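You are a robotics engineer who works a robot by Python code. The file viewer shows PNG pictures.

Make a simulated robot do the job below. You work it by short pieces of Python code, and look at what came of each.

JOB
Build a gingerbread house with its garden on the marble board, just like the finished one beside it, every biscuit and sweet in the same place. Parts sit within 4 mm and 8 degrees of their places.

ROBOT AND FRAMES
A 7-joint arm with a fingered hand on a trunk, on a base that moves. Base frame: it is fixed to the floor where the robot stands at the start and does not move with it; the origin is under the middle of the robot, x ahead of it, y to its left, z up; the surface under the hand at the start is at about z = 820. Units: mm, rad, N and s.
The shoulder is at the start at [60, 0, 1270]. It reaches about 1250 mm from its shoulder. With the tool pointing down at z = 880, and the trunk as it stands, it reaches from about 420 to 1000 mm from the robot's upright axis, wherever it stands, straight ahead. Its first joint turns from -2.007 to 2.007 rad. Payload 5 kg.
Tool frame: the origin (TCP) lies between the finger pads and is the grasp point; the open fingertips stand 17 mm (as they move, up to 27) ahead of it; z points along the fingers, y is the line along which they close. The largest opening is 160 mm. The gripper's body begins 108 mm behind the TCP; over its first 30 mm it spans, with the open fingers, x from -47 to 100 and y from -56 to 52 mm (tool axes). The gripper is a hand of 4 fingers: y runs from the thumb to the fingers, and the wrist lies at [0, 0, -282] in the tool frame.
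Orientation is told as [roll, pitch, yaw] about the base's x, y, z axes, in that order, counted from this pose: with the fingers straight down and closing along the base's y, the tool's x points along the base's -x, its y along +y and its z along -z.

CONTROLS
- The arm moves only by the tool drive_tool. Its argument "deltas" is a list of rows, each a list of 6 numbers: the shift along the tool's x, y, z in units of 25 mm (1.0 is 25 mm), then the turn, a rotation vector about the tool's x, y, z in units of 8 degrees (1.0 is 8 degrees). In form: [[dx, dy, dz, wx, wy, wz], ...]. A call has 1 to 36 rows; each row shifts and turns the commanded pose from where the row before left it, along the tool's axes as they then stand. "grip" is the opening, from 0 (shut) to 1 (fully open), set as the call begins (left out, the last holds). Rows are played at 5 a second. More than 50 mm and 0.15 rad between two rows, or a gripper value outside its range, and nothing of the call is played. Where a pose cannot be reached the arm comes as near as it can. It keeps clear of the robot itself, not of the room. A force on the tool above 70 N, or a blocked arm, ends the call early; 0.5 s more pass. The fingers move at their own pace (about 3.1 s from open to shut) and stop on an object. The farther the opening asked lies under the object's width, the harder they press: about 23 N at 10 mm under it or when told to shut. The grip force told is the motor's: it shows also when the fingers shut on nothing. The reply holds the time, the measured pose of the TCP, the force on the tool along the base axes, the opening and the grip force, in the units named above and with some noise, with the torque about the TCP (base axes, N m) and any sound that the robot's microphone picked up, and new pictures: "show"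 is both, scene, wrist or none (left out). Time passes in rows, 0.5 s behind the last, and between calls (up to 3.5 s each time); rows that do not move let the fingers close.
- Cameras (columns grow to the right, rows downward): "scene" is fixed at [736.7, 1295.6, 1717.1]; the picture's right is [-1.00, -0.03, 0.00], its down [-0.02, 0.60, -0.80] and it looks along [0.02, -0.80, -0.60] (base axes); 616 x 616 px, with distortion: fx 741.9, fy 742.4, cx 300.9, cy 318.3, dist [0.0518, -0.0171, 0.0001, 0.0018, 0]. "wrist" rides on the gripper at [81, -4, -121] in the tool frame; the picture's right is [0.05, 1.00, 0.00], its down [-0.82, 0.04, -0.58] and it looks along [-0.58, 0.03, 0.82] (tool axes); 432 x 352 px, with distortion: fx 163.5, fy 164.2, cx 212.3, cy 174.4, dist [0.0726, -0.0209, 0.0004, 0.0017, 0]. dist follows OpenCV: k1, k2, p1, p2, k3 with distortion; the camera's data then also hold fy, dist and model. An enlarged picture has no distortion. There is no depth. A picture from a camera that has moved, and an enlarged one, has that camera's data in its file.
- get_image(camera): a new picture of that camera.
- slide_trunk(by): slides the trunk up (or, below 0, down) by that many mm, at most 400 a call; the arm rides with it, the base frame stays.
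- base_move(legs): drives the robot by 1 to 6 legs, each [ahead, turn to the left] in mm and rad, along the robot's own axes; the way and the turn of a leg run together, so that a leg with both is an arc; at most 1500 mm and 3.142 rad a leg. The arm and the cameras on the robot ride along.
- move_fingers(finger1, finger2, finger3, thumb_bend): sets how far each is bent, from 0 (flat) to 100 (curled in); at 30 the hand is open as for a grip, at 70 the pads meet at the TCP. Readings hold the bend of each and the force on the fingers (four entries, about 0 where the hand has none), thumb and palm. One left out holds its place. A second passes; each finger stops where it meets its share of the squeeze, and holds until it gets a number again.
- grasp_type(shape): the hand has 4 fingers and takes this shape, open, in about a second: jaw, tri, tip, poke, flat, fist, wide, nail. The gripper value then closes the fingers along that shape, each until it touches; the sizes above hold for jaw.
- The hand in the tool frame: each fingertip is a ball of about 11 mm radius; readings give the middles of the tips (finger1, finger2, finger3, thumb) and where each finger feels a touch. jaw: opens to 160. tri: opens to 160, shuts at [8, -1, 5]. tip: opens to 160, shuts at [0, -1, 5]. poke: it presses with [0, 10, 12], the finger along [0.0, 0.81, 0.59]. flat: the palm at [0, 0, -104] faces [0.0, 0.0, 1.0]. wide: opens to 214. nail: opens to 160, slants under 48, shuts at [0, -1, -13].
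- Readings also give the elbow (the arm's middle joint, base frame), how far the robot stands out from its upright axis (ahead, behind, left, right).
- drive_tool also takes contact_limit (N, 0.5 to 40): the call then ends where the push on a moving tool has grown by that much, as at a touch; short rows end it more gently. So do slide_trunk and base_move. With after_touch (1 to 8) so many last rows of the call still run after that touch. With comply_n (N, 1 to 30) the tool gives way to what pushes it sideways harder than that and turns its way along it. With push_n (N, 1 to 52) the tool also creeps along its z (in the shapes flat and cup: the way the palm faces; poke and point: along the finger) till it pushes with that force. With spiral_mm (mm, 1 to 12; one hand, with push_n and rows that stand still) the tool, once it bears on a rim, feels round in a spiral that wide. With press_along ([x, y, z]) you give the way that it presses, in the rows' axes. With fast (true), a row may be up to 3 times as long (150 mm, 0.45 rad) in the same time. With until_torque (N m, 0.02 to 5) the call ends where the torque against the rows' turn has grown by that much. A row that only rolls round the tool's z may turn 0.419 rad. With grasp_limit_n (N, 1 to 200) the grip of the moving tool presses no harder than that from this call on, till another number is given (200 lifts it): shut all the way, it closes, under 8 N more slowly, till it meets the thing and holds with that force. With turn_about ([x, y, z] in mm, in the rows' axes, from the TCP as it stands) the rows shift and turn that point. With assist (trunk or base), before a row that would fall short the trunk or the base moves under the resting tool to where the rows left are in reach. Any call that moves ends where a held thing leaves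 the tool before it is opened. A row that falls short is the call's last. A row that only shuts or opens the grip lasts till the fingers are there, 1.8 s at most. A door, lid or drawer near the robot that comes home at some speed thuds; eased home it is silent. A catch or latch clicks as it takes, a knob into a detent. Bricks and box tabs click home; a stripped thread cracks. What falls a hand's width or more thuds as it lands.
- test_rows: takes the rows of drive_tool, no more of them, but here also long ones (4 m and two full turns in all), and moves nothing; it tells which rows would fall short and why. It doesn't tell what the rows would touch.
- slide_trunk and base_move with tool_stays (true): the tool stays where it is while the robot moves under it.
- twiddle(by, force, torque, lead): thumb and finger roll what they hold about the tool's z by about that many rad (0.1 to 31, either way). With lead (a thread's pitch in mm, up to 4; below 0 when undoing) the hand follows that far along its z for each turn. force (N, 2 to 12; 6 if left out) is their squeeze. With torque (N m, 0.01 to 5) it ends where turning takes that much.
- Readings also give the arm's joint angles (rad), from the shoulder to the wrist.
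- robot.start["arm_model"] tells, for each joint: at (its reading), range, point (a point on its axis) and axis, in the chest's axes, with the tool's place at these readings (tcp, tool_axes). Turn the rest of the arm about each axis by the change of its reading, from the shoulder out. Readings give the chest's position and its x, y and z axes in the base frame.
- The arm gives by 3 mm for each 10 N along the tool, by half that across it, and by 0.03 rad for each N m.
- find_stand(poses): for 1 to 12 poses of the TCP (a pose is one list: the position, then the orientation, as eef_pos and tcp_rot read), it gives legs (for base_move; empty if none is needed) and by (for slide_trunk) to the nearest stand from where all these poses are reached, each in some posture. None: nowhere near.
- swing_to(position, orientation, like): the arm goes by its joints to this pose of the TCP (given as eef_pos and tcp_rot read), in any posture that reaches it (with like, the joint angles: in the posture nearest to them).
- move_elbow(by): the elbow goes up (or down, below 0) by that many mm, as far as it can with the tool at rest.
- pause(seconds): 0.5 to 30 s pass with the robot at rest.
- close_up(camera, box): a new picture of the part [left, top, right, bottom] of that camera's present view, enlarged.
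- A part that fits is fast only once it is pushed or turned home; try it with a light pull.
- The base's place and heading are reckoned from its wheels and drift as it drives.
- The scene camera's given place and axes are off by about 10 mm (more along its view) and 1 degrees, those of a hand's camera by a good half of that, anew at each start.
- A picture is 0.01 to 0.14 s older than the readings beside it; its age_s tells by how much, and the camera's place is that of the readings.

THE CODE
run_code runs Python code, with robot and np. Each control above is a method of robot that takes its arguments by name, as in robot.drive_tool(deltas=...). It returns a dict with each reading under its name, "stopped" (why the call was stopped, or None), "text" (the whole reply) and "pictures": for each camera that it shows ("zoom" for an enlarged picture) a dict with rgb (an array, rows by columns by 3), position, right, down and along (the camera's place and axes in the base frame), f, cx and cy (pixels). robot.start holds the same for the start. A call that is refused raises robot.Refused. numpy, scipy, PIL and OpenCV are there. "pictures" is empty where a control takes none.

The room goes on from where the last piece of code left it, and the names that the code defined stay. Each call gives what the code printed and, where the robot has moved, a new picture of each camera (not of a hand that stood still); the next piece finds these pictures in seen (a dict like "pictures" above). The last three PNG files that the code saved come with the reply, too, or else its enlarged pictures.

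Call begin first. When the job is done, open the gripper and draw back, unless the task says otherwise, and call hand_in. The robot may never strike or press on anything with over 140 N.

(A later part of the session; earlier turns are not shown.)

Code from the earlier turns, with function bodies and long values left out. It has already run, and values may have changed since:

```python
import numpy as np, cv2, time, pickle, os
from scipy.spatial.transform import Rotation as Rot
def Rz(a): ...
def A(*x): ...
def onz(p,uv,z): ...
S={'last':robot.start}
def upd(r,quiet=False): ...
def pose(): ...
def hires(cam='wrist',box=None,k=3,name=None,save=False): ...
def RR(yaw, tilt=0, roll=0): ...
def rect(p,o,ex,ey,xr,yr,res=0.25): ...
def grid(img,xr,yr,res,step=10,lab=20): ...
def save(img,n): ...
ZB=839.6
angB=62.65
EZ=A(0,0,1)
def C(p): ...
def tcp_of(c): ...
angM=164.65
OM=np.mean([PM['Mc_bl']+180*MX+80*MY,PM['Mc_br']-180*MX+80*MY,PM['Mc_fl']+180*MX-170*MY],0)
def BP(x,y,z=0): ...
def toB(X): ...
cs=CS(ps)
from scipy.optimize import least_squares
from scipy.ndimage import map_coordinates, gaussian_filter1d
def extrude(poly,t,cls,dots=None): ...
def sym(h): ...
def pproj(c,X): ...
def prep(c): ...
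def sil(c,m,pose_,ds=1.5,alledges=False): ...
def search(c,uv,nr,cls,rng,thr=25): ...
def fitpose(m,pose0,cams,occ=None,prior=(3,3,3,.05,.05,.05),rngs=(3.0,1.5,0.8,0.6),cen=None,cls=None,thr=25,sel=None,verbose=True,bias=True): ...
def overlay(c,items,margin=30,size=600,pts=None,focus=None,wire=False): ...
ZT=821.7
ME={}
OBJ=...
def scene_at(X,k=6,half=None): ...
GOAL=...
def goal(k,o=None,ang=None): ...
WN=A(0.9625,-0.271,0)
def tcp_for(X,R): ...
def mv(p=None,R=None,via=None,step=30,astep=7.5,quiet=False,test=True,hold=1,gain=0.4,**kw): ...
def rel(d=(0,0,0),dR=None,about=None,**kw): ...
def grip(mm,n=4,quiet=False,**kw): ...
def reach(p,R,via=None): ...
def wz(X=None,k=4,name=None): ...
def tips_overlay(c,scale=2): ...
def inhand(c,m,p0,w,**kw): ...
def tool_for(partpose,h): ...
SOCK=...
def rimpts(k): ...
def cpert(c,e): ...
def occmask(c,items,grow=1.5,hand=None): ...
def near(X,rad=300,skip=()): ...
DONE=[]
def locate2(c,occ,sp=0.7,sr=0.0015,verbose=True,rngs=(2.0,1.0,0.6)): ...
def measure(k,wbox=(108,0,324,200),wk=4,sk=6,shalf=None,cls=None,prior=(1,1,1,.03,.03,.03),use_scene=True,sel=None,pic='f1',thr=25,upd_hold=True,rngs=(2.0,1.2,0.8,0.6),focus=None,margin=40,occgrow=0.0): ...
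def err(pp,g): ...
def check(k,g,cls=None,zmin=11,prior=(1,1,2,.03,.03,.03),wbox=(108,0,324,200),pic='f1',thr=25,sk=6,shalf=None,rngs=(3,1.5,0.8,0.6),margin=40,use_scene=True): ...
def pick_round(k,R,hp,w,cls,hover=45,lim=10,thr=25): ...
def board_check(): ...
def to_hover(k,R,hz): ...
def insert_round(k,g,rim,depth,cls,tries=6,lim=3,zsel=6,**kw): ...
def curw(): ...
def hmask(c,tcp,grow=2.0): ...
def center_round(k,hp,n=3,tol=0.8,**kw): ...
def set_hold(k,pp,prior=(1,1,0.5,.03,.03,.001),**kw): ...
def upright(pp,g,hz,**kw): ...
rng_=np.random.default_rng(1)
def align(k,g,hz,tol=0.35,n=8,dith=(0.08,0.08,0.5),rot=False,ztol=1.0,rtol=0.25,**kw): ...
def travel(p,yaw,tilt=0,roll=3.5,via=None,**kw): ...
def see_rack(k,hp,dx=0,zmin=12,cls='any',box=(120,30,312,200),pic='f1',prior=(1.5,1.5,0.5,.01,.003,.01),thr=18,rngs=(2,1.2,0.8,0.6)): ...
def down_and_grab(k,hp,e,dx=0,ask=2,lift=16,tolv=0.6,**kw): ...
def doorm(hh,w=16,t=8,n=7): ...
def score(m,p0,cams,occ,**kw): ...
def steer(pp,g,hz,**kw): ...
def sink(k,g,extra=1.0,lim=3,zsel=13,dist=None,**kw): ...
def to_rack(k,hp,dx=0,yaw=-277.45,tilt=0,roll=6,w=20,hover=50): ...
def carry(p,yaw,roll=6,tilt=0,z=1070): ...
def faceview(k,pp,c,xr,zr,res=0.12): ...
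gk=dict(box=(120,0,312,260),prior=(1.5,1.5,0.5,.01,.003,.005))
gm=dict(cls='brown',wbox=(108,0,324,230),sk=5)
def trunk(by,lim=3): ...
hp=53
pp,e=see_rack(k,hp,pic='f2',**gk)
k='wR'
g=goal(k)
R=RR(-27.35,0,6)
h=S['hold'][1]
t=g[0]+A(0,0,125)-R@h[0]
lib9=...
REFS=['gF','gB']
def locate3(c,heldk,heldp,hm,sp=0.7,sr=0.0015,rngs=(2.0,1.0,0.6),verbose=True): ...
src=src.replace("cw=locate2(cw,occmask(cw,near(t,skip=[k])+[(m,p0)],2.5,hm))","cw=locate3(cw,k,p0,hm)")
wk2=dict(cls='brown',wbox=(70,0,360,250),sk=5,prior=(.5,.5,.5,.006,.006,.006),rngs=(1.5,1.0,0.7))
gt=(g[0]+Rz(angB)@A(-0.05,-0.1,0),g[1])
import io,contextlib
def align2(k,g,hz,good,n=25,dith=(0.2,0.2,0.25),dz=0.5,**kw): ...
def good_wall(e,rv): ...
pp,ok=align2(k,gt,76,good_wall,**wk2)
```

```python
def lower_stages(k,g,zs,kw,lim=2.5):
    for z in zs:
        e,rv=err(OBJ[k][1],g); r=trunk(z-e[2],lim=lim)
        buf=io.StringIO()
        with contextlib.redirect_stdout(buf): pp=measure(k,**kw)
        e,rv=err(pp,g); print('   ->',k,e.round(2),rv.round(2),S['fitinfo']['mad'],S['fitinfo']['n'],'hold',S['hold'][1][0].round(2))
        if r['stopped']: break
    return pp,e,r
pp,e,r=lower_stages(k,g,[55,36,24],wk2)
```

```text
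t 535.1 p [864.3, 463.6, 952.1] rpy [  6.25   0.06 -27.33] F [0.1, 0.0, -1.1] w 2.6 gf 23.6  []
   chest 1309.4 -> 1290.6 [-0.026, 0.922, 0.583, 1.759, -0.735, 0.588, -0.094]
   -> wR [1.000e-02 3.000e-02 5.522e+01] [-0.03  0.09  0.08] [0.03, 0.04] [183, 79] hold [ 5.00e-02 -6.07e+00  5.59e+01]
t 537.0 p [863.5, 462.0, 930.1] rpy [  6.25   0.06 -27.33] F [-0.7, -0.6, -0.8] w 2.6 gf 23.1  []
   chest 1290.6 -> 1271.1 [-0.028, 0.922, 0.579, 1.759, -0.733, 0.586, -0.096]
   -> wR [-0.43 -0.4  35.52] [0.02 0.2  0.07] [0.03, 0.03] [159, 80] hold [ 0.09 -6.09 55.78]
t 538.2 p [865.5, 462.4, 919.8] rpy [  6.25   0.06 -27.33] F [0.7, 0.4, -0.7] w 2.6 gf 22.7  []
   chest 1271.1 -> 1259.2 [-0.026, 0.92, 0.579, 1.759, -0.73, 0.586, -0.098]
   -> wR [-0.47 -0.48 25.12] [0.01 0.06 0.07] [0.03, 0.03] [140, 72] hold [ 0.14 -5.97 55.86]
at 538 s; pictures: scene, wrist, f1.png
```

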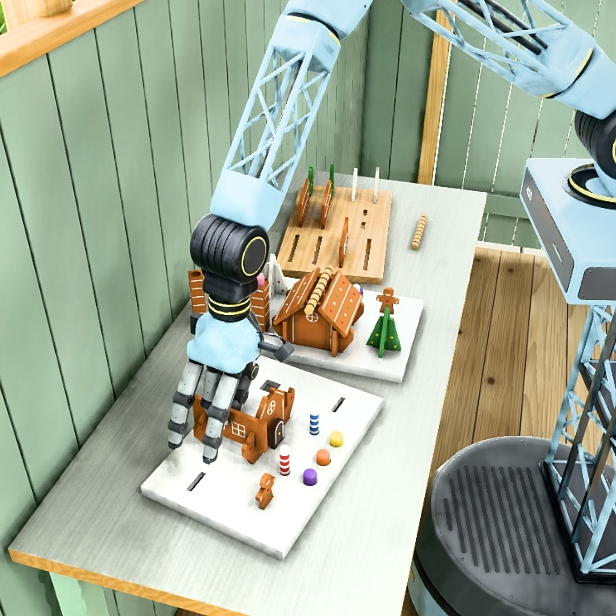

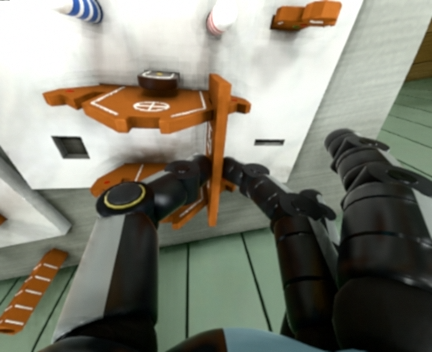

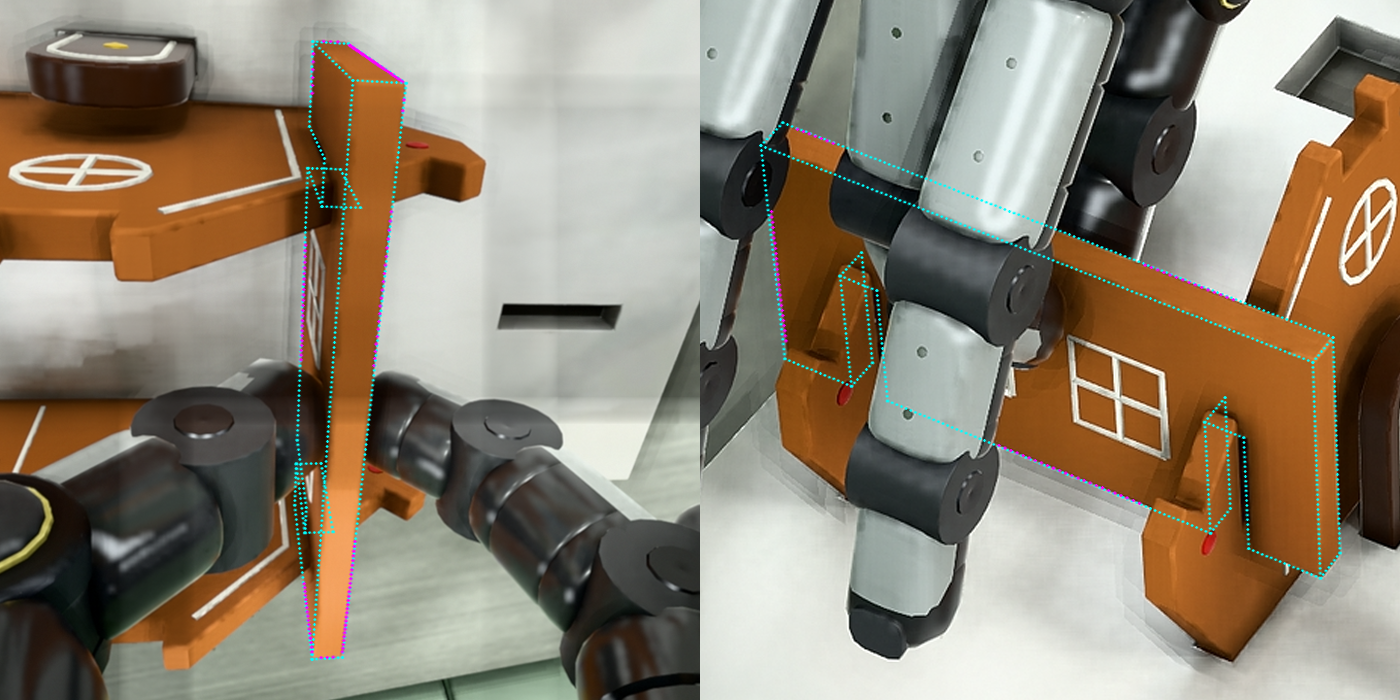

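```python
pp,e,r=lower_stages(k,g,[8,-0.7],dict(wk2,pic='f2'),lim=3)
if e[2]<2:
    grip(18,n=5); trunk(76,lim=None); rel([0,0,30],step=10); DONE.append(k)
    def recheck(keys,wbox=(70,0,360,250),sk=5,pic='f1',prior=(1,1,1,.02,.02,.02),rngs=(2,1.2,0.8,0.6)):
        cw=prep(C(hires('wrist',list(wbox),k=4))); t,R=tcp_of(cw)
        old=list(REFS); REFS.clear(); cw=locate3(cw,None,None,hmask(cw,(t,R))); REFS.extend(old); t,R=tcp_of(cw)
        X=np.mean([OBJ[q][1][0] for q in keys],0)+A(0,0,50); c2=prep(scene_at(X,k=sk,half=(85,85))); cams=[cw,c2]
        for q in keys:
            m=ME[OBJ[q][0]]; p0=OBJ[q][1]
            occ=[occmask(c,near(X,400,skip=[q])+([(ME[GOAL[z][0]],goal(z,OM,angM)) for z in GOAL] if c is c2 else []),1.5,hmask(c,(t,R),1.5)) for c in cams]
            pp=fitpose(m,p0,cams,occ=occ,prior=prior,rngs=rngs,sel=lambda P:(P@p0[1].T+p0[0])[:,2]>ZB+3,verbose=False,cls='choc' if q=='door' else None); OBJ[q][1]=pp
            e=err(pp,goal(q)); print(q,'off goal',e[0].round(2),'deg',e[1].round(2),S['fitinfo']['mad'],S['fitinfo']['n'])
        foc=np.vstack([ME[OBJ[q][0]].V@OBJ[q][1][1].T+OBJ[q][1][0] for q in keys])
        if pic: save(np.hstack([overlay(c,[(ME[OBJ[q][0]],OBJ[q][1]) for q in keys],size=750,focus=foc) for c in cams]),pic)
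        S['cams']=cams
    recheck(['wR','gF','gB'])
```

```text
t 540.0 p [864.7, 463.5, 901.7] rpy [  6.25   0.06 -27.33] F [0.2, 0.0, -0.4] w 2.6 gf 23.0  []
   chest 1259.2 -> 1244.3 [-0.028, 0.922, 0.579, 1.758, -0.733, 0.586, -0.096]
   -> wR [-0.03 -0.44  7.18] [0.07 0.32 0.03] [0.03, 0.04] [106, 70] hold [ 0.14 -6.13 56.  ]
t 541.3 p [863.8, 463.7, 897.4] rpy [  6.25   0.06 -27.33] F [-0.1, -0.4, 0.8] w 3.0 gf 23.1 STOP:the force on the tool changed by as much as was asked; the commanded pose is now the measured one []
   chest 1244.3 -> 1235.0 [-0.024, 0.918, 0.586, 1.759, -0.733, 0.592, -0.094]
   -> wR [0.17 0.37 0.73] [0.04 0.33 0.06] [0.05, 0.05] [93, 69] hold [ 5.000e-02 -6.120e+00  5.605e+01]
t 543.7 p [863.9, 463.8, 897.2] rpy [  6.25   0.06 -27.33] F [0.4, 1.0, 0.7] w 19.2 gf 0.1  []
t 545.2 p [864.1, 464.8, 971.5] rpy [  6.25   0.06 -27.33] F [-0.3, 0.5, 0.4] w 19.2 gf 0.0  []
   chest 1235.1 -> 1309.9 [-0.026, 0.918, 0.583, 1.761, -0.733, 0.59, -0.093]
t 546.2 p [862.8, 463.8, 1001.4] rpy [  6.25   0.06 -27.33] F [0.1, -0.1, 0.4] w 19.2 gf 0.1  []
  loc3 n 175 0 mad [0.06] e [-0.93 -0.03  0.2 ] [ 0.3 -0.5 -0.2] b [-0.11  0.  ]
wR off goal [0.11 0.27 0.51] deg [-0.1   0.05 -0.  ] [0.03, 0.0] [86, 37]
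gF off goal [0.36 0.01 0.42] deg [-0.21 -0.03  0.28] [0.07, 0.06] [177, 146]
gB off goal [ 0.32 -0.01  0.14] deg [-0.3  -0.1   0.11] [0.09, 0.04] [142, 72]
at 546 s; pictures: scene, wrist, f2.png, f1.png
```

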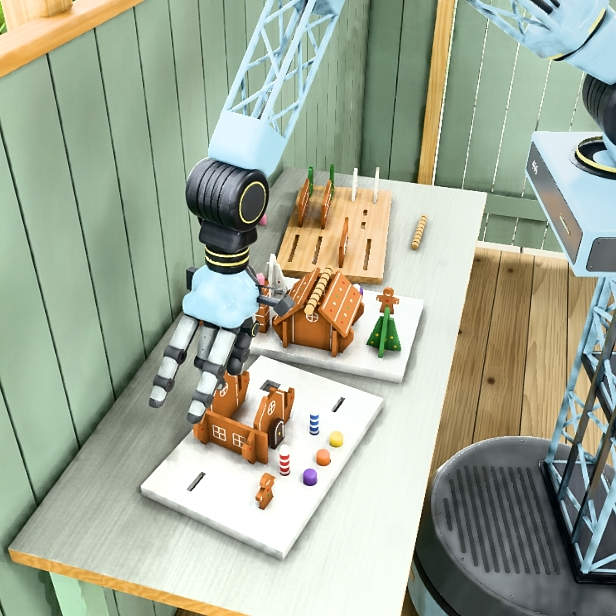

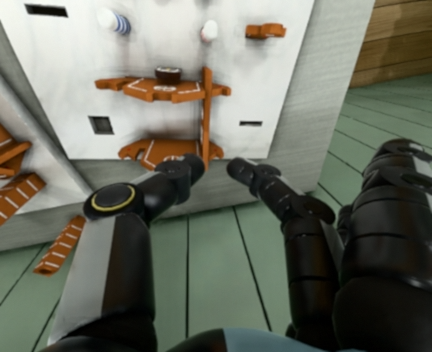

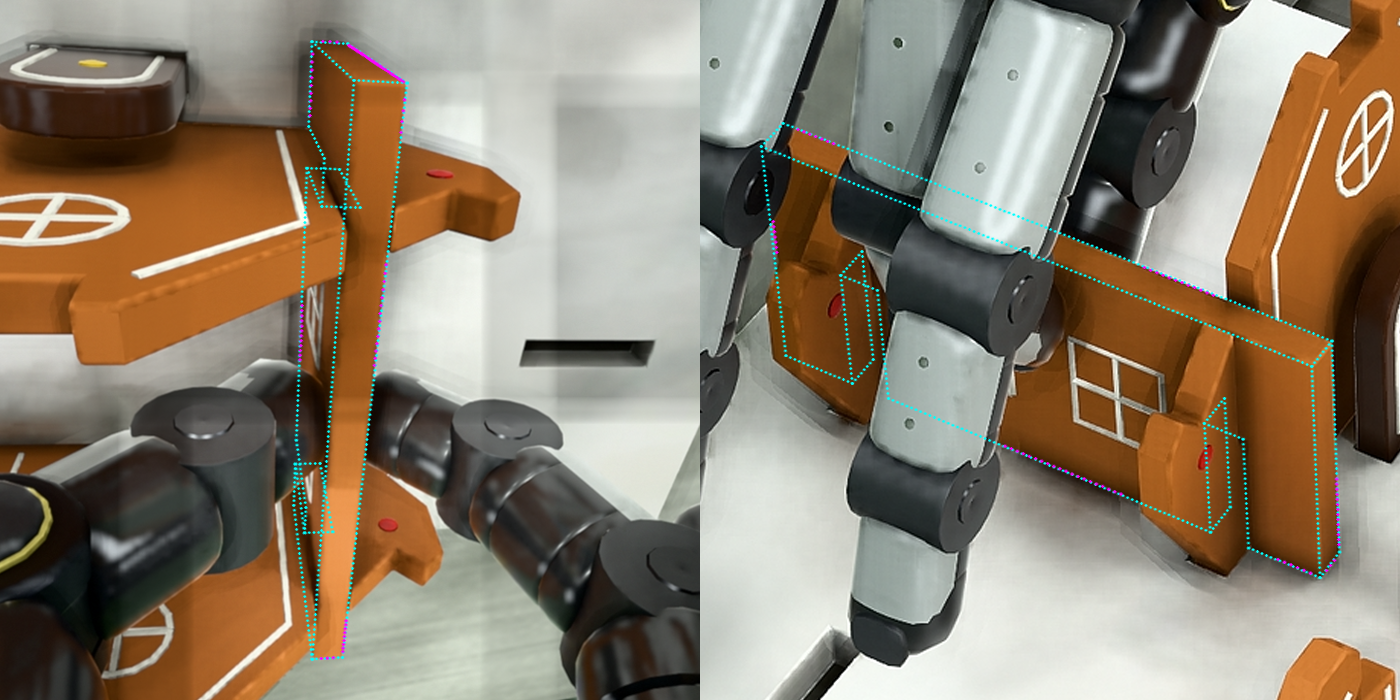

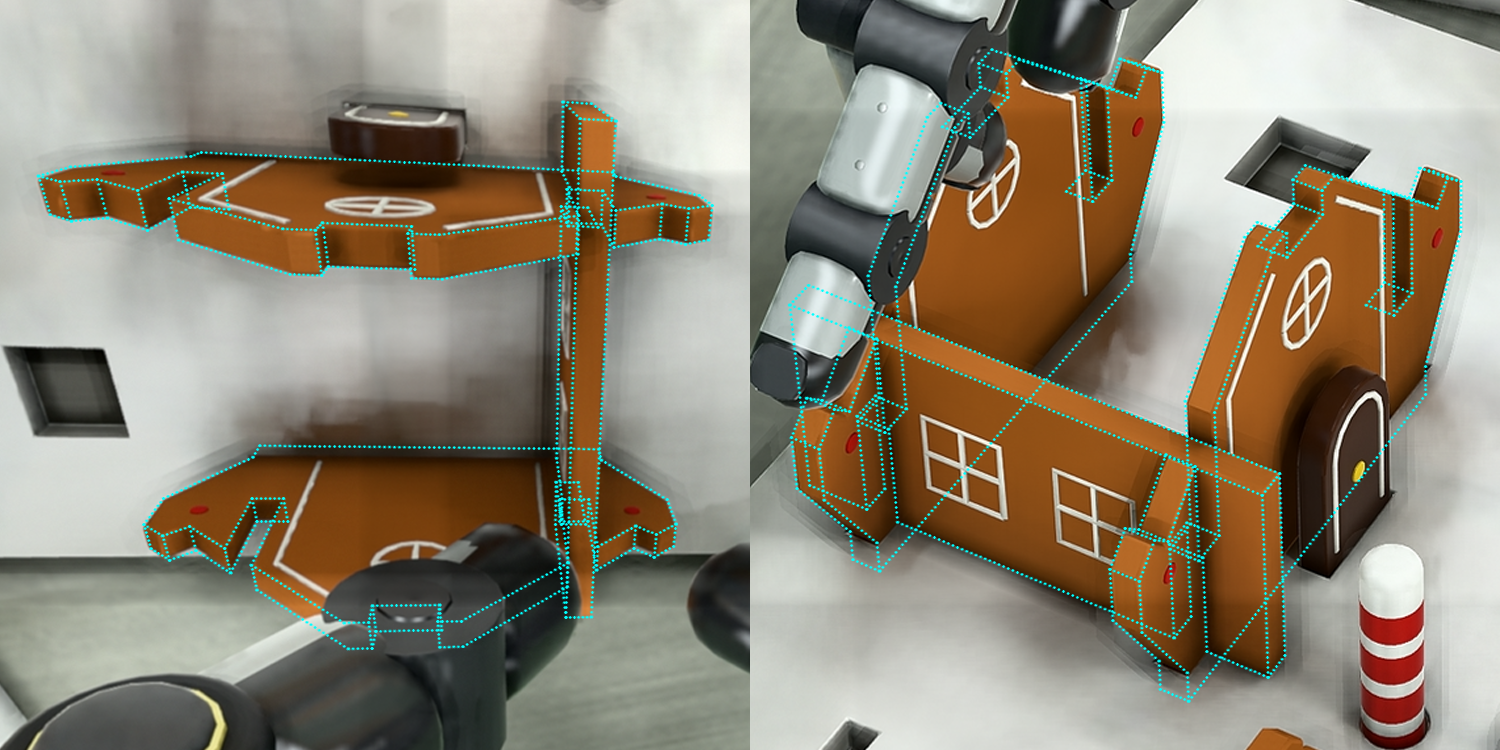

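```python
k='w2'; hp=52; to_rack(k,hp,yaw=-97.45,w=20)
pp,e=see_rack(k,hp,pic=None,**gk)
r=down_and_grab(k,hp,e,**gk)
OBJ['wL']=OBJ.pop('w2'); k='wL'; S['hold']=(k,S['hold'][1]); g=goal(k)
rel([0,0,80],step=15)
R=RR(-207.35,0,6); h=S['hold'][1]; t=g[0]+A(0,0,120)-R@h[0]
carry(t,-207.35,z=1070)
REFS[:]=['gF','gB','wR']
pp=measure(k,**dict(wk2,prior=(2,2,2,.02,.02,.02),rngs=(3,1.5,0.8,0.6),pic='f2')); print(err(pp,g))
```

```text
clear [(24.8, 'rack', 1), (40.1, 'table', 1), (56.9, 'r4', 6), (60.8, 'r3', 6)]
t 552.2 p [666.6, -155.6, 1049.1] rpy [  5.84   0.11 -97.29] F [0.6, -0.1, -0.6] w 20.6 gf 0.1  []
   joints [1.0, 0.529, 0.422, 2.229, -0.442, 0.367, -0.115] elbow [403.0, -85.8, 1722.3]
t 553.6 p [665.7, -154.0, 933.1] rpy [  5.84   0.   -97.17] F [0.9, 0.3, -0.2] w 20.6 gf 0.2  []
  fit {'n': [153], 'mad': [0.03], 'bias': [-0.13], 'sd': [0.08, 0.15, 0.31, 0.21, 0.12, 0.04]}
w2 seen off [-0.42  0.49  0.36] [-0.02 -0.04 -0.06] pinch off (u,v,z) [ 1.31 -1.12 48.23] tool yaw [  5.86   0.12 -97.14]
t 556.1 p [665.3, -156.1, 887.2] rpy [  5.96   0.   -97.17] F [0.7, -0.2, -0.2] w 20.6 gf 0.2  []
  fit {'n': [153], 'mad': [0.04], 'bias': [-0.06], 'sd': [0.09, 0.16, 0.46, 0.23, 0.12, 0.05]}
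w2 seen off [-1.01  0.59  0.2 ] [-0.1   0.06 -0.21] pinch off (u,v,z) [-0.1  -0.48  1.39] tool yaw [  5.95   0.15 -97.31]
t 558.9 p [664.9, -156.0, 887.2] rpy [  5.84   0.   -97.17] F [-0.8, 0.3, -0.4] w 5.9 gf 22.7  []
[0.1, 19.2, 0.0, 0.0, 19.3, 0.0] [None, [-0.1, 3.5, 5.7], None, [0.0, -4.8, 4.1]] [27.0, 70.0, 24.0, 68.0] [-0.03, 0.04, 0.1]
  fit {'n': [122], 'mad': [0.11], 'bias': [-0.17], 'sd': [0.1, 0.17, 0.48, 0.34, 0.16, 0.06]}
w2 seen off [ 0.21  0.84 -0.26] [-0.38  0.43 -0.19] pinch off (u,v,z) [-1.62 -0.67  1.76] tool yaw [  5.94   0.14 -97.31]
hold [ 1.1  -5.88 58.44]
t 560.9 p [665.5, -158.5, 902.0] rpy [  5.96   0.   -97.29] F [-0.2, 0.4, -0.8] w 5.4 gf 23.6  []
[0.0, 19.2, 0.0, 0.1, 19.2, 0.1] [None, [0.0, 3.0, 4.4], None, [0.4, -5.2, 3.7]]
t 562.7 p [664.4, -155.0, 982.1] rpy [  5.84   0.   -97.17] F [0.6, -0.4, -1.0] w 5.4 gf 22.9  []
t 569.0 p [820.7, 378.6, 1069.5] rpy [  5.96   0.23 152.69] F [0.2, 0.3, -0.1] w 5.7 gf 22.8  []
   joints [-0.557, 0.644, -0.183, 1.843, 0.061, 0.742, 2.393] elbow [528.2, 316.1, 1685.2]
t 570.0 p [820.4, 380.0, 1017.2] rpy [5.9600e+00 6.0000e-02 1.5275e+02] F [0.2, 1.1, 0.4] w 5.7 gf 23.2  []
  loc3 n 211 148 mad [0.07, 0.11] e [-0.3   0.38 -1.05] [ 1.  -2.3 -0.6] b [-0.18 -1.57]
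  fit {'n': [171, 206], 'mad': [0.04, 0.04], 'bias': [-0.34, -0.26], 'sd': [0.02, 0.04, 0.06, 0.06, 0.05, 0.02]}
  in hand [ 0.57 -5.81 55.93] change [-0.53  0.08 -2.51] [-0.02  0.17 -0.03]
(array([  1.17111706,   0.86786634, 121.79601351]), array([ 0.2209738 ,  0.28566605, -0.17901006]))
at 570 s; pictures: scene, wrist, f1.png, f2.png
```

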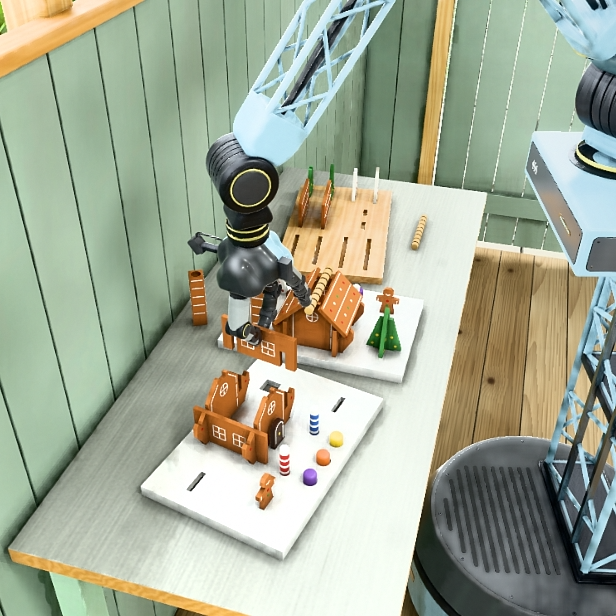

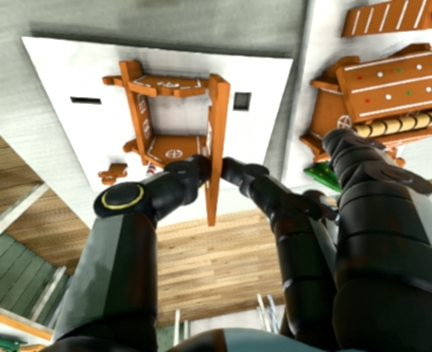

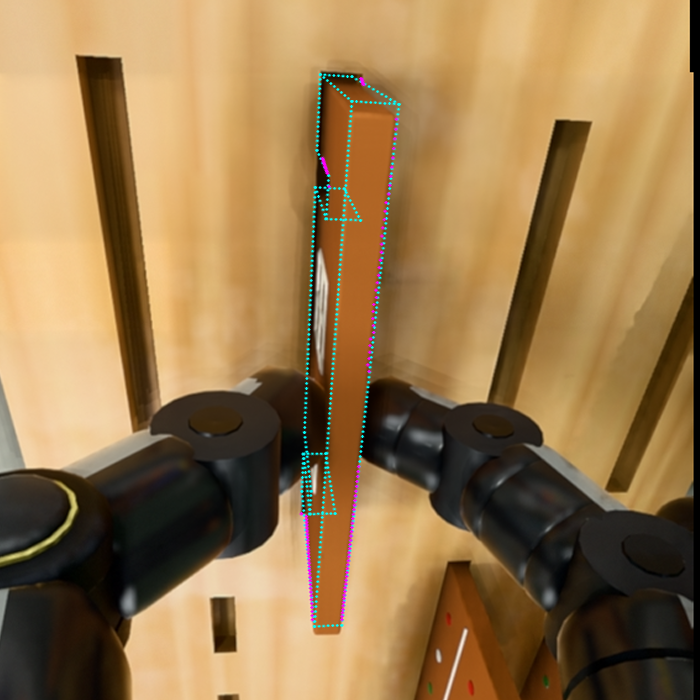

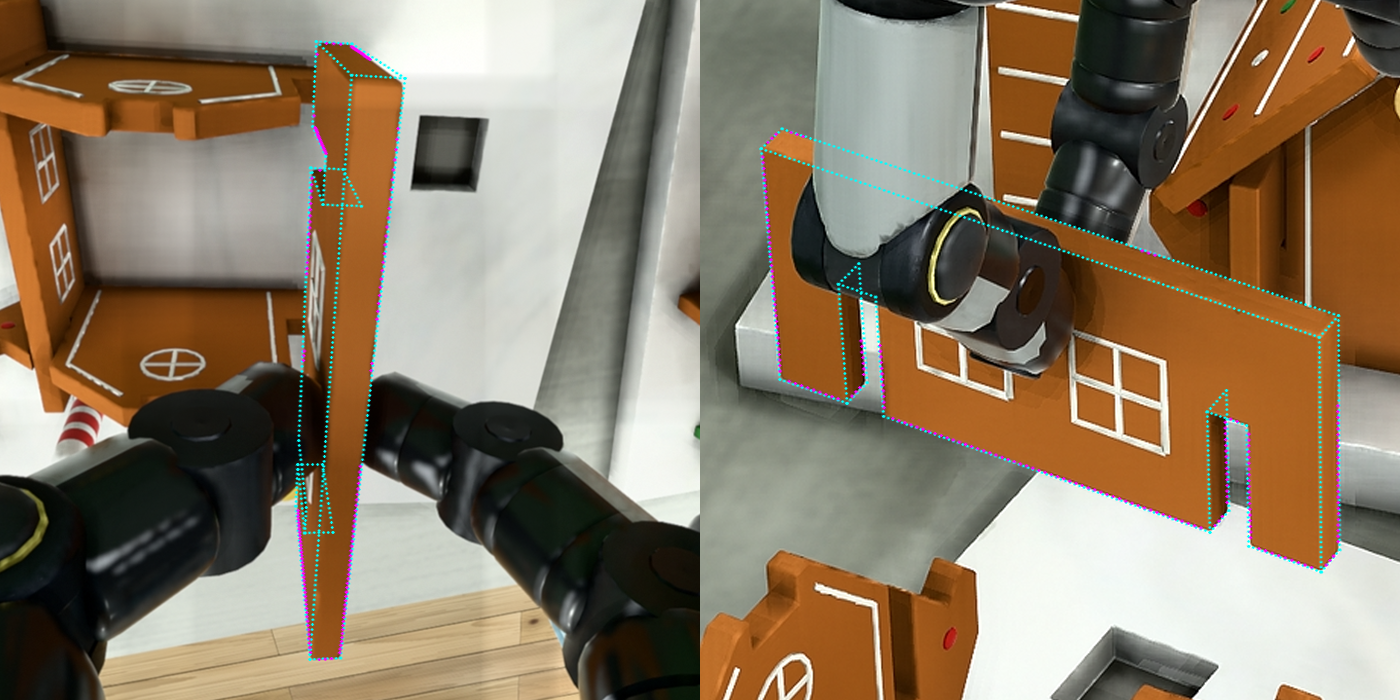

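```python
old={q:OBJ[q][1] for q in('gF','gB')}
recheck(['gF','gB'],pic=None)
for q in old:
    a,b=old[q],OBJ[q][1]; OBJ[q][1]=((a[0]+b[0])/2,Rot.from_matrix([a[1],b[1]]).mean().as_matrix())
    print(q,toB(OBJ[q][1][0]+OBJ[q][1][1]@A(-48,0,45)).round(2))
cx=np.mean([toB(OBJ[q][1][0]+OBJ[q][1][1]@A(-48,0,45)) for q in old],0); print(cx)
gt=(BP(cx[0]+0.1,cx[1],0),g[1])
pp=measure(k,**wk2); steer(pp,gt,79,step=8,contact_limit=3)
pp,ok=align2(k,gt,76,good_wall,n=30,**wk2)
```

```text
loc3 n 211 0 mad [0.06] e [ 0.73  0.75 -1.15] [ 0.2  0.9 -0.2] b [-0.2  0. ]
gF off goal [0.18 0.01 0.03] deg [-0.15 -0.08  0.52] [0.07, 0.02] [49, 145]
gB off goal [-0.29 -0.24 -0.43] deg [-0.23  0.04  0.23] [0.07, 0.02] [84, 151]
gF [-47.77  44.82  35.18]
gB [-48.   -45.06  34.83]
[-47.88642365  -0.11981047  35.00779079]
  loc3 n 211 147 mad [0.07, 0.08] e [ 0.21  0.5  -1.12] [ 0.8 -0.7 -0.4] b [-0.19 -1.3 ]
  fit {'n': [190, 205], 'mad': [0.06, 0.04], 'bias': [-0.34, -0.29], 'sd': [0.02, 0.03, 0.06, 0.06, 0.05, 0.03]}
  in hand [ 0.3  -5.8  55.82] change [-0.26  0.   -0.11] [-0.03  0.22 -0.04]
t 572.2 p [821.1, 377.2, 976.5] rpy [  5.27   0.34 152.75] F [0.1, 0.2, -0.4] w 5.7 gf 23.8  []
wL err [0.71, -1.18, 80.77] rot [-0.01, -0.28, -0.15] [0.07, 0.06] [174, 229] 
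wL err [-0.47, 0.0, 76.02] rot [0.17, 0.25, -0.16] [0.06, 0.05] [172, 225] 
wL err [0.31, 0.4, 76.6] rot [0.07, -0.07, 0.15] [0.07, 0.05] [174, 226] 
wL err [-0.7, -0.21, 75.57] rot [0.07, -0.1, 0.17] [0.06, 0.05] [172, 226] 
wL err [-0.72, -0.21, 75.67] rot [0.07, -0.04, 0.15] [0.07, 0.06] [172, 225] 
wL err [0.61, 0.37, 75.43] rot [0.06, -0.08, -0.35] [0.07, 0.05] [171, 219] 
wL err [-0.16, -0.13, 75.14] rot [0.07, 0.0, -0.36] [0.07, 0.06] [170, 222] OK
  loc3 n 173 118 mad [0.05, 0.15] e [ 0.96  0.37 -1.22] [ 1.   0.9 -0.7] b [-0.09 -1.28]
  fit {'n': [170, 222], 'mad': [0.07, 0.06], 'bias': [-0.35, -0.26], 'sd': [0.02, 0.03, 0.05, 0.06, 0.05, 0.03]}
  in hand [ 0.19 -5.86 55.51] change [-0.08  0.07  0.13] [-0.05  0.02  0.01]
at 576 s; pictures: scene, wrist, f1.png
```

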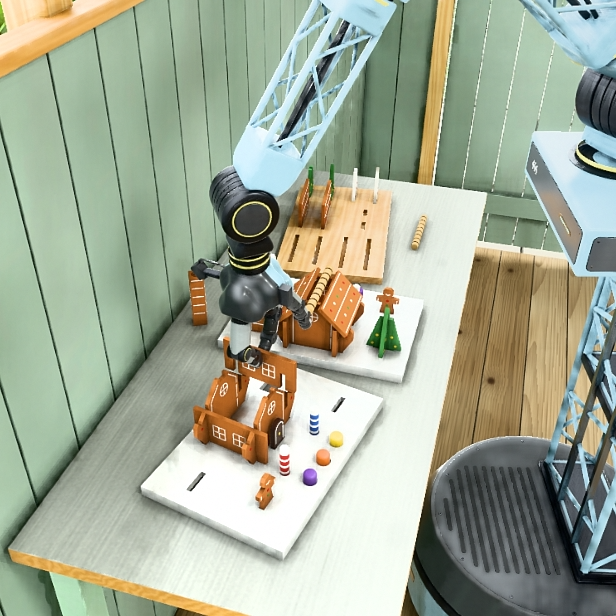

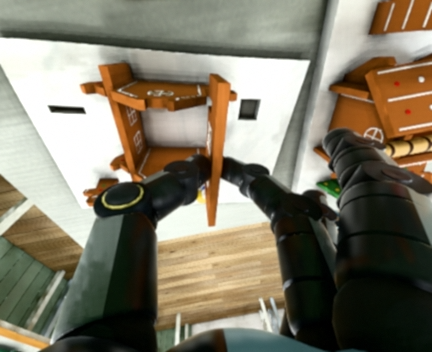

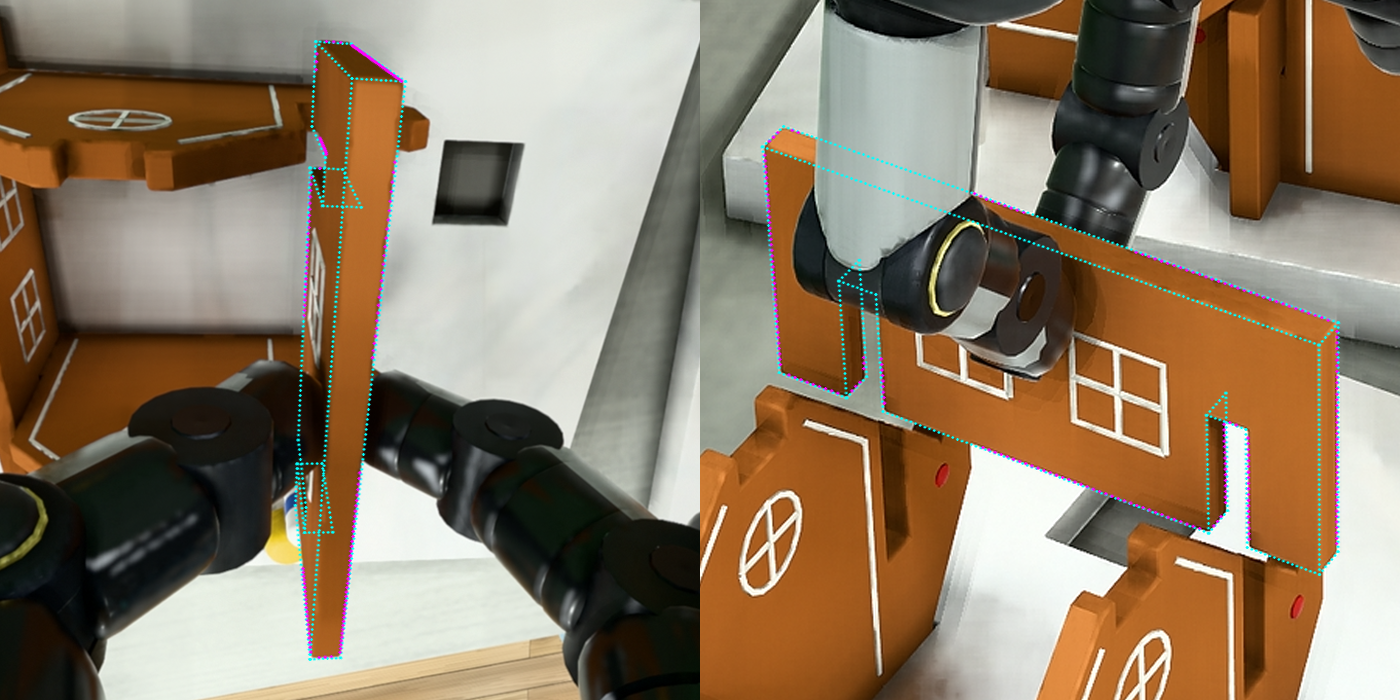

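```python
pp,e,r=lower_stages(k,g,[55,36,24,8,-0.3],dict(wk2,pic='f2'))
if e[2]<2:
    grip(18,n=5); trunk(76,lim=None); rel([0,0,30],step=10); DONE.append(k)
    recheck(['wL','wR','gF','gB'])
```

```text
t 577.7 p [820.7, 378.7, 951.4] rpy [  5.61   0.17 152.52] F [-0.5, 0.2, -1.0] w 5.7 gf 23.0  []
   chest 1310.4 -> 1291.4 [-0.525, 0.794, -0.145, 1.843, 0.07, 0.585, 2.398]
   -> wL [ 0.76 -0.48 55.18] [-0.02 -0.06 -0.31] [0.04, 0.04] [158, 154] hold [ 0.32 -5.92 55.5 ]
t 579.4 p [819.6, 378.1, 930.4] rpy [  5.61   0.17 152.52] F [-0.6, 0.5, -0.2] w 5.7 gf 23.3  []
   chest 1291.4 -> 1271.1 [-0.527, 0.794, -0.147, 1.843, 0.072, 0.585, 2.396]
   -> wL [ 0.85 -0.48 35.94] [-0.04  0.04 -0.13] [0.05, 0.03] [136, 120] hold [ 0.35 -5.86 55.34]
t 580.7 p [819.2, 377.0, 919.3] rpy [  5.61   0.17 152.52] F [0.5, -0.8, -0.9] w 5.7 gf 22.3  []
   chest 1271.1 -> 1260.9 [-0.525, 0.796, -0.147, 1.843, 0.072, 0.585, 2.396]
   -> wL [ 0.76 -0.63 24.74] [ 0.08 -0.02 -0.35] [0.03, 0.04] [110, 113] hold [ 0.31 -5.96 55.13]
t 582.2 p [820.4, 377.5, 902.6] rpy [  5.61   0.17 152.52] F [-0.4, -0.5, 0.4] w 5.7 gf 22.9  []
   chest 1260.9 -> 1243.3 [-0.527, 0.794, -0.147, 1.845, 0.072, 0.585, 2.396]
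   -> wL [ 0.88 -0.44  7.4 ] [ 0.01 -0.09 -0.37] [0.05, 0.05] [86, 91] hold [ 0.42 -6.06 54.96]
t 583.6 p [820.8, 378.0, 896.6] rpy [  5.61   0.17 152.52] F [-0.3, -0.1, 1.0] w 6.0 gf 22.9 STOP:the force on the tool changed by as much as was asked; the commanded pose is now the measured one []
   chest 1243.3 -> 1235.9 [-0.527, 0.792, -0.147, 1.843, 0.07, 0.588, 2.398]
   -> wL [ 0.86 -0.51  0.98] [-0.02 -0.07 -0.48] [0.04, 0.04] [80, 58] hold [ 0.29 -5.96 54.99]
t 585.9 p [820.9, 378.1, 896.3] rpy [  5.61   0.17 152.52] F [0.2, 0.3, -0.4] w 19.0 gf 0.0  []
t 587.4 p [820.5, 377.9, 971.9] rpy [  5.61   0.17 152.64] F [0.0, 0.0, 1.2] w 19.0 gf 0.0  []
   chest 1235.9 -> 1314.9 [-0.524, 0.798, -0.143, 1.843, 0.068, 0.583, 2.4]
t 588.4 p [821.4, 377.6, 1001.9] rpy [5.6100e+00 1.1000e-01 1.5252e+02] F [-0.5, 0.2, 0.4] w 19.0 gf 0.0  []
  loc3 n 118 0 mad [0.05] e [-0.69  0.33 -2.22] [-0.4  0.3 -0.4] b [-0.01  0.  ]
wL off goal [ 1.22 -0.76  0.7 ] deg [ 0.23 -0.31 -0.31] [0.04, 0.01] [38, 64]
wR off goal [0.08 0.33 0.66] deg [-0.04 -0.13  0.08] [0.02, 0.02] [53, 69]
gF off goal [0.99 2.27 0.6 ] deg [ 0.8  -0.04 -0.12] [0.1, 0.03] [70, 52]
gB off goal [1.21 2.03 2.08] deg [ 0.1   0.46 -0.09] [0.1, 0.05] [105, 111]
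at 588 s; pictures: scene, wrist, f2.png, f1.png
```

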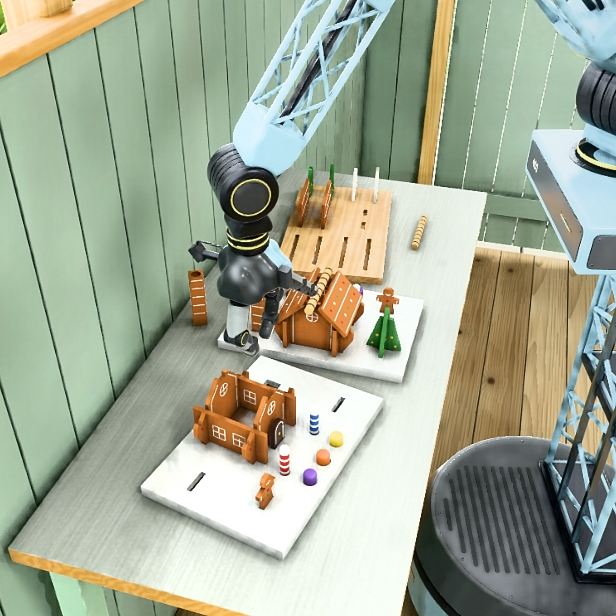

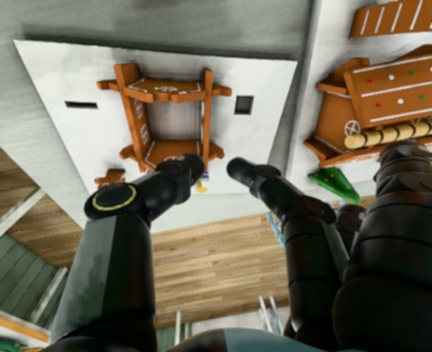

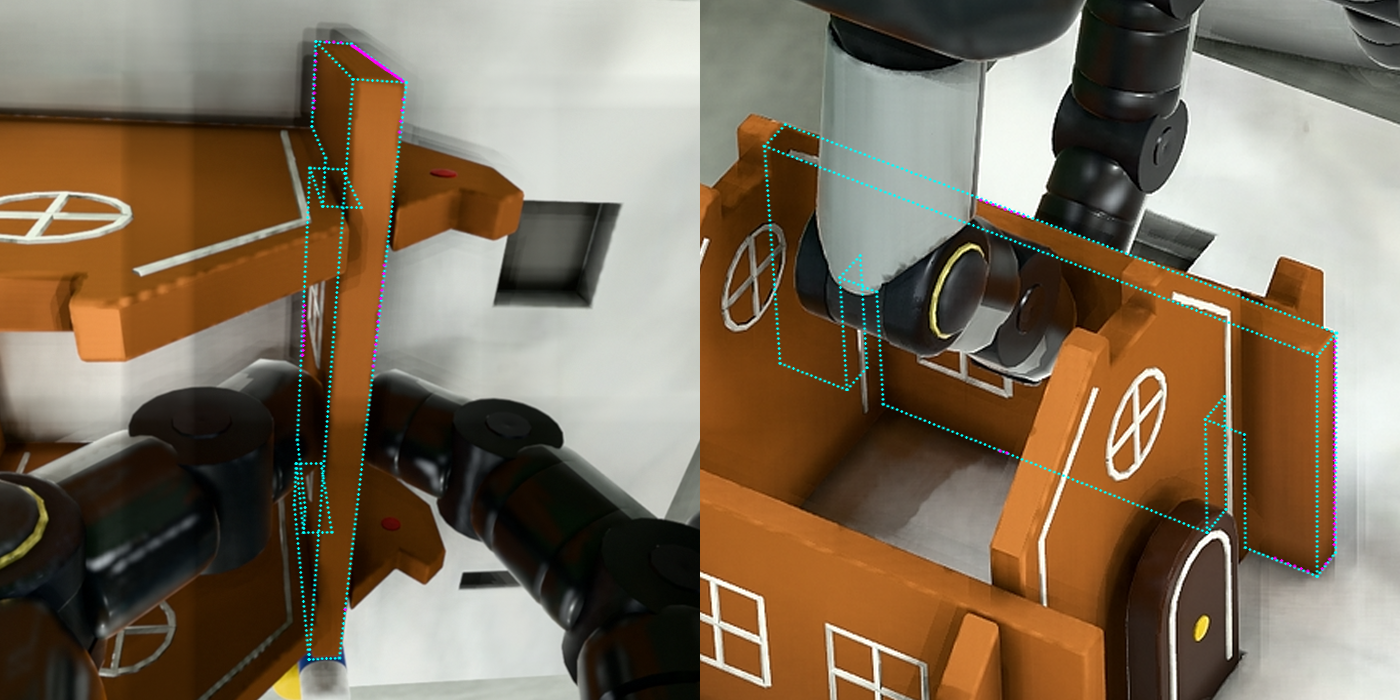

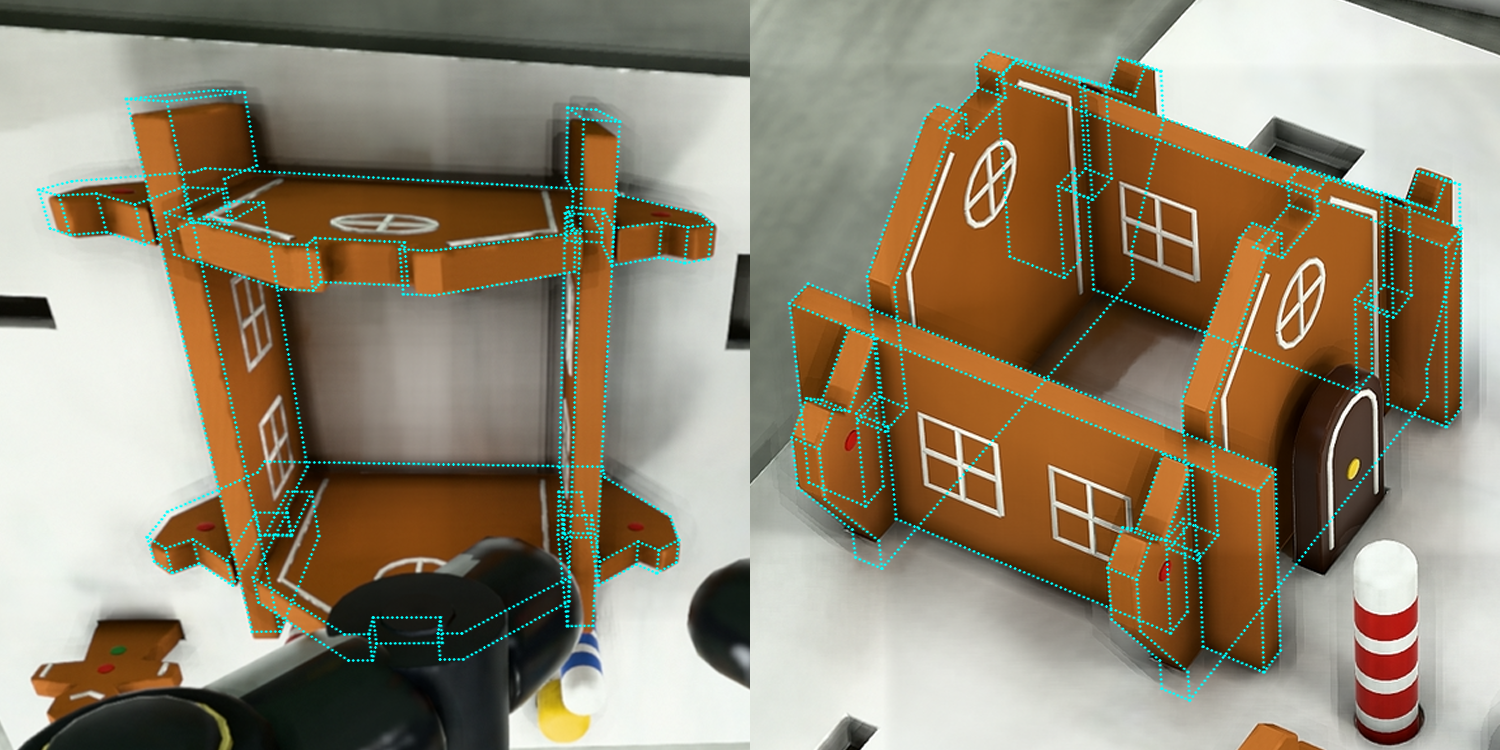

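```python
src=open('lib9.py').read().replace("rngs=(2.0,1.0,0.6),verbose","rngs=(4.0,2.5,1.5,1.0,0.6),verbose").replace("sp=0.7,sr=0.0015","sp=0.9,sr=0.0018"); open('lib9.py','w').write(src); exec(src)
REFS[:]=['gF','gB','wR']
for q in('gF','gB','wL','wR'): OBJ[q][1]=goal(q)
recheck(['wL','wR','gF','gB'])
```

```text
loc3 n 171 0 mad [0.05] e [ 1.93 -0.74 -2.22] [-0.7  1.4 -0.7] b [-0.1  0. ]
wL off goal [ 1.35 -0.32  1.42] deg [ 0.05 -0.2  -0.35] [0.03, 0.03] [77, 62]
wR off goal [0.41 0.5  0.76] deg [-0.01 -0.33  0.05] [0.02, 0.02] [90, 68]
gF off goal [0.7  0.28 0.26] deg [0.02 0.   0.42] [0.04, 0.03] [83, 51]
gB off goal [ 0.15 -0.18 -0.15] deg [-0.13 -0.08  0.3 ] [0.02, 0.05] [126, 100]
at 588 s; pictures: f1.png
```

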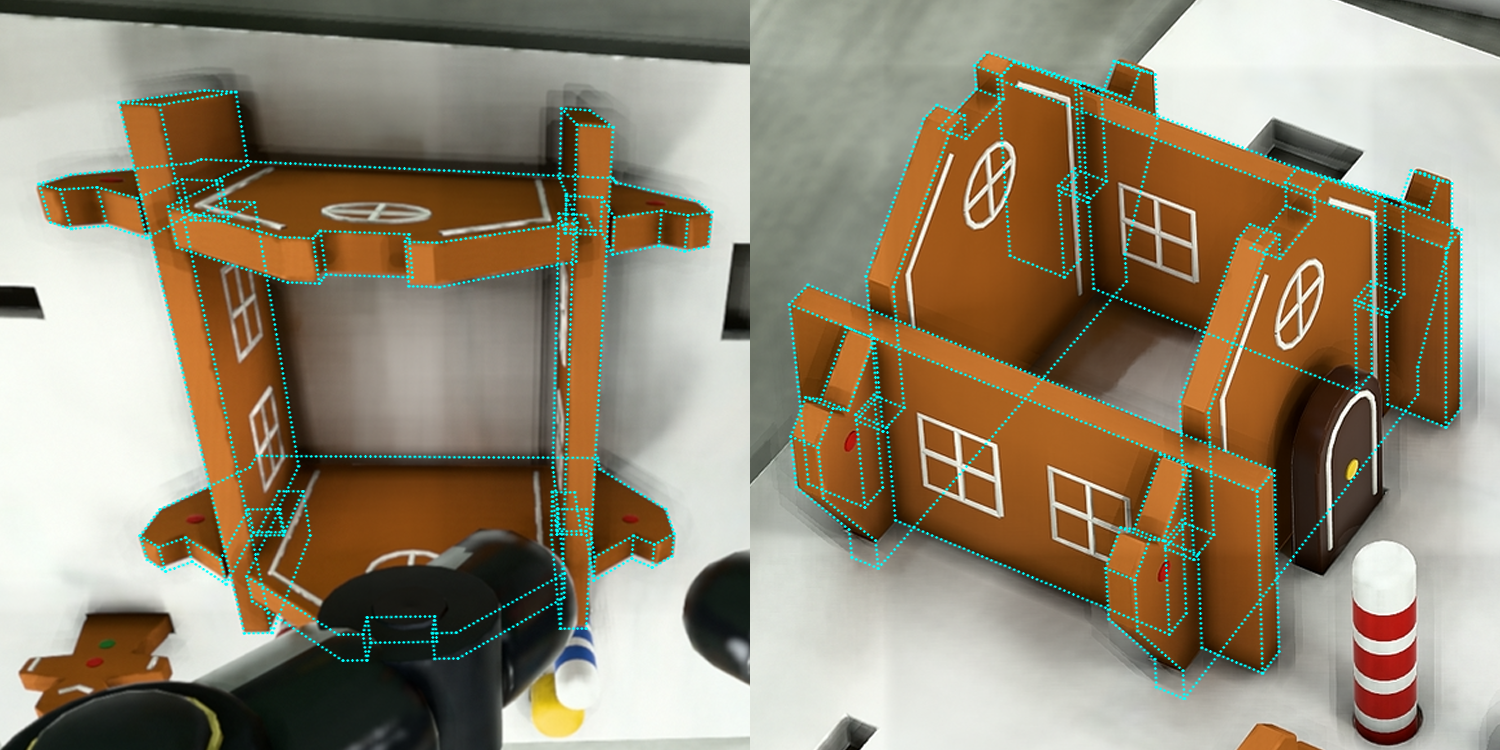

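```python
mv([800,380,1080]); travel([640,250,1080],-270,0,0,hold=2)
r=upd(robot.grasp_type(shape='nail')); out=[]
for w in(26,14):
    r=grip(w,n=14 if w==26 else 4); print(r['fingertips'],r['bend'])
    t,R=pose(); p=scene_at(t+A(0,0,40),k=4,half=(100,60))
    xr=(-110,140); yr=(-25,90)
    out.append(grid(rect(p,t,R[:,1],-R[:,2],xr,yr,0.2),xr,yr,0.2))
grip(26,n=4)
save(np.vstack(out),'f1')
print([ (onz(cs,u,ZT)@WN).round(1) for u in [(1078,560),(1000,900),(927,1250)]], OBJ['roll'][1][0]@WN)
```

```text
t 589.6 p [800.2, 381.7, 1077.8] rpy [5.6100e+00 1.1000e-01 1.5264e+02] F [-0.5, 0.1, -0.6] w 19.0 gf 0.1  []
t 592.1 p [641.8, 248.4, 1081.6] rpy [-6.000e-02  0.000e+00  8.984e+01] F [0.1, 0.6, -0.2] w 19.1 gf 0.0  []
   joints [-0.836, 0.398, -0.653, 2.426, 0.564, 0.457, 2.838] elbow [407.8, 298.6, 1758.2]
t 593.0 p [641.6, 248.5, 1081.6] rpy [1.700e-01 6.000e-02 8.984e+01] F [-0.1, 0.7, 0.1] w 160.2 gf 0.1  []
t 598.5 p [641.6, 248.5, 1081.6] rpy [1.700e-01 6.000e-02 8.984e+01] F [-0.2, -0.1, 0.1] w 26.7 gf 0.0  []
[[30.1, 124.2, -14.1], [-0.5, 24.6, -12.5], [-29.8, 124.5, -14.6], [-0.2, -26.3, -13.6]] [2.0, 69.0, 1.0, 54.0]
t 600.4 p [641.6, 248.5, 1081.6] rpy [1.700e-01 6.000e-02 8.984e+01] F [0.8, 0.3, -0.6] w 13.9 gf 0.1  []
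[[30.6, 122.2, -12.9], [0.1, 17.7, -11.9], [-29.8, 124.5, -14.6], [0.2, -20.1, -13.1]] [2.0, 72.0, 2.0, 57.0]
t 601.8 p [641.6, 248.5, 1081.6] rpy [1.700e-01 6.000e-02 8.984e+01] F [-0.2, 0.0, -0.6] w 24.2 gf 0.0  []
[np.float64(387.9), np.float64(391.8), np.float64(391.4)] 533.7570717267773
at 602 s; pictures: scene, wrist, f1.png
```

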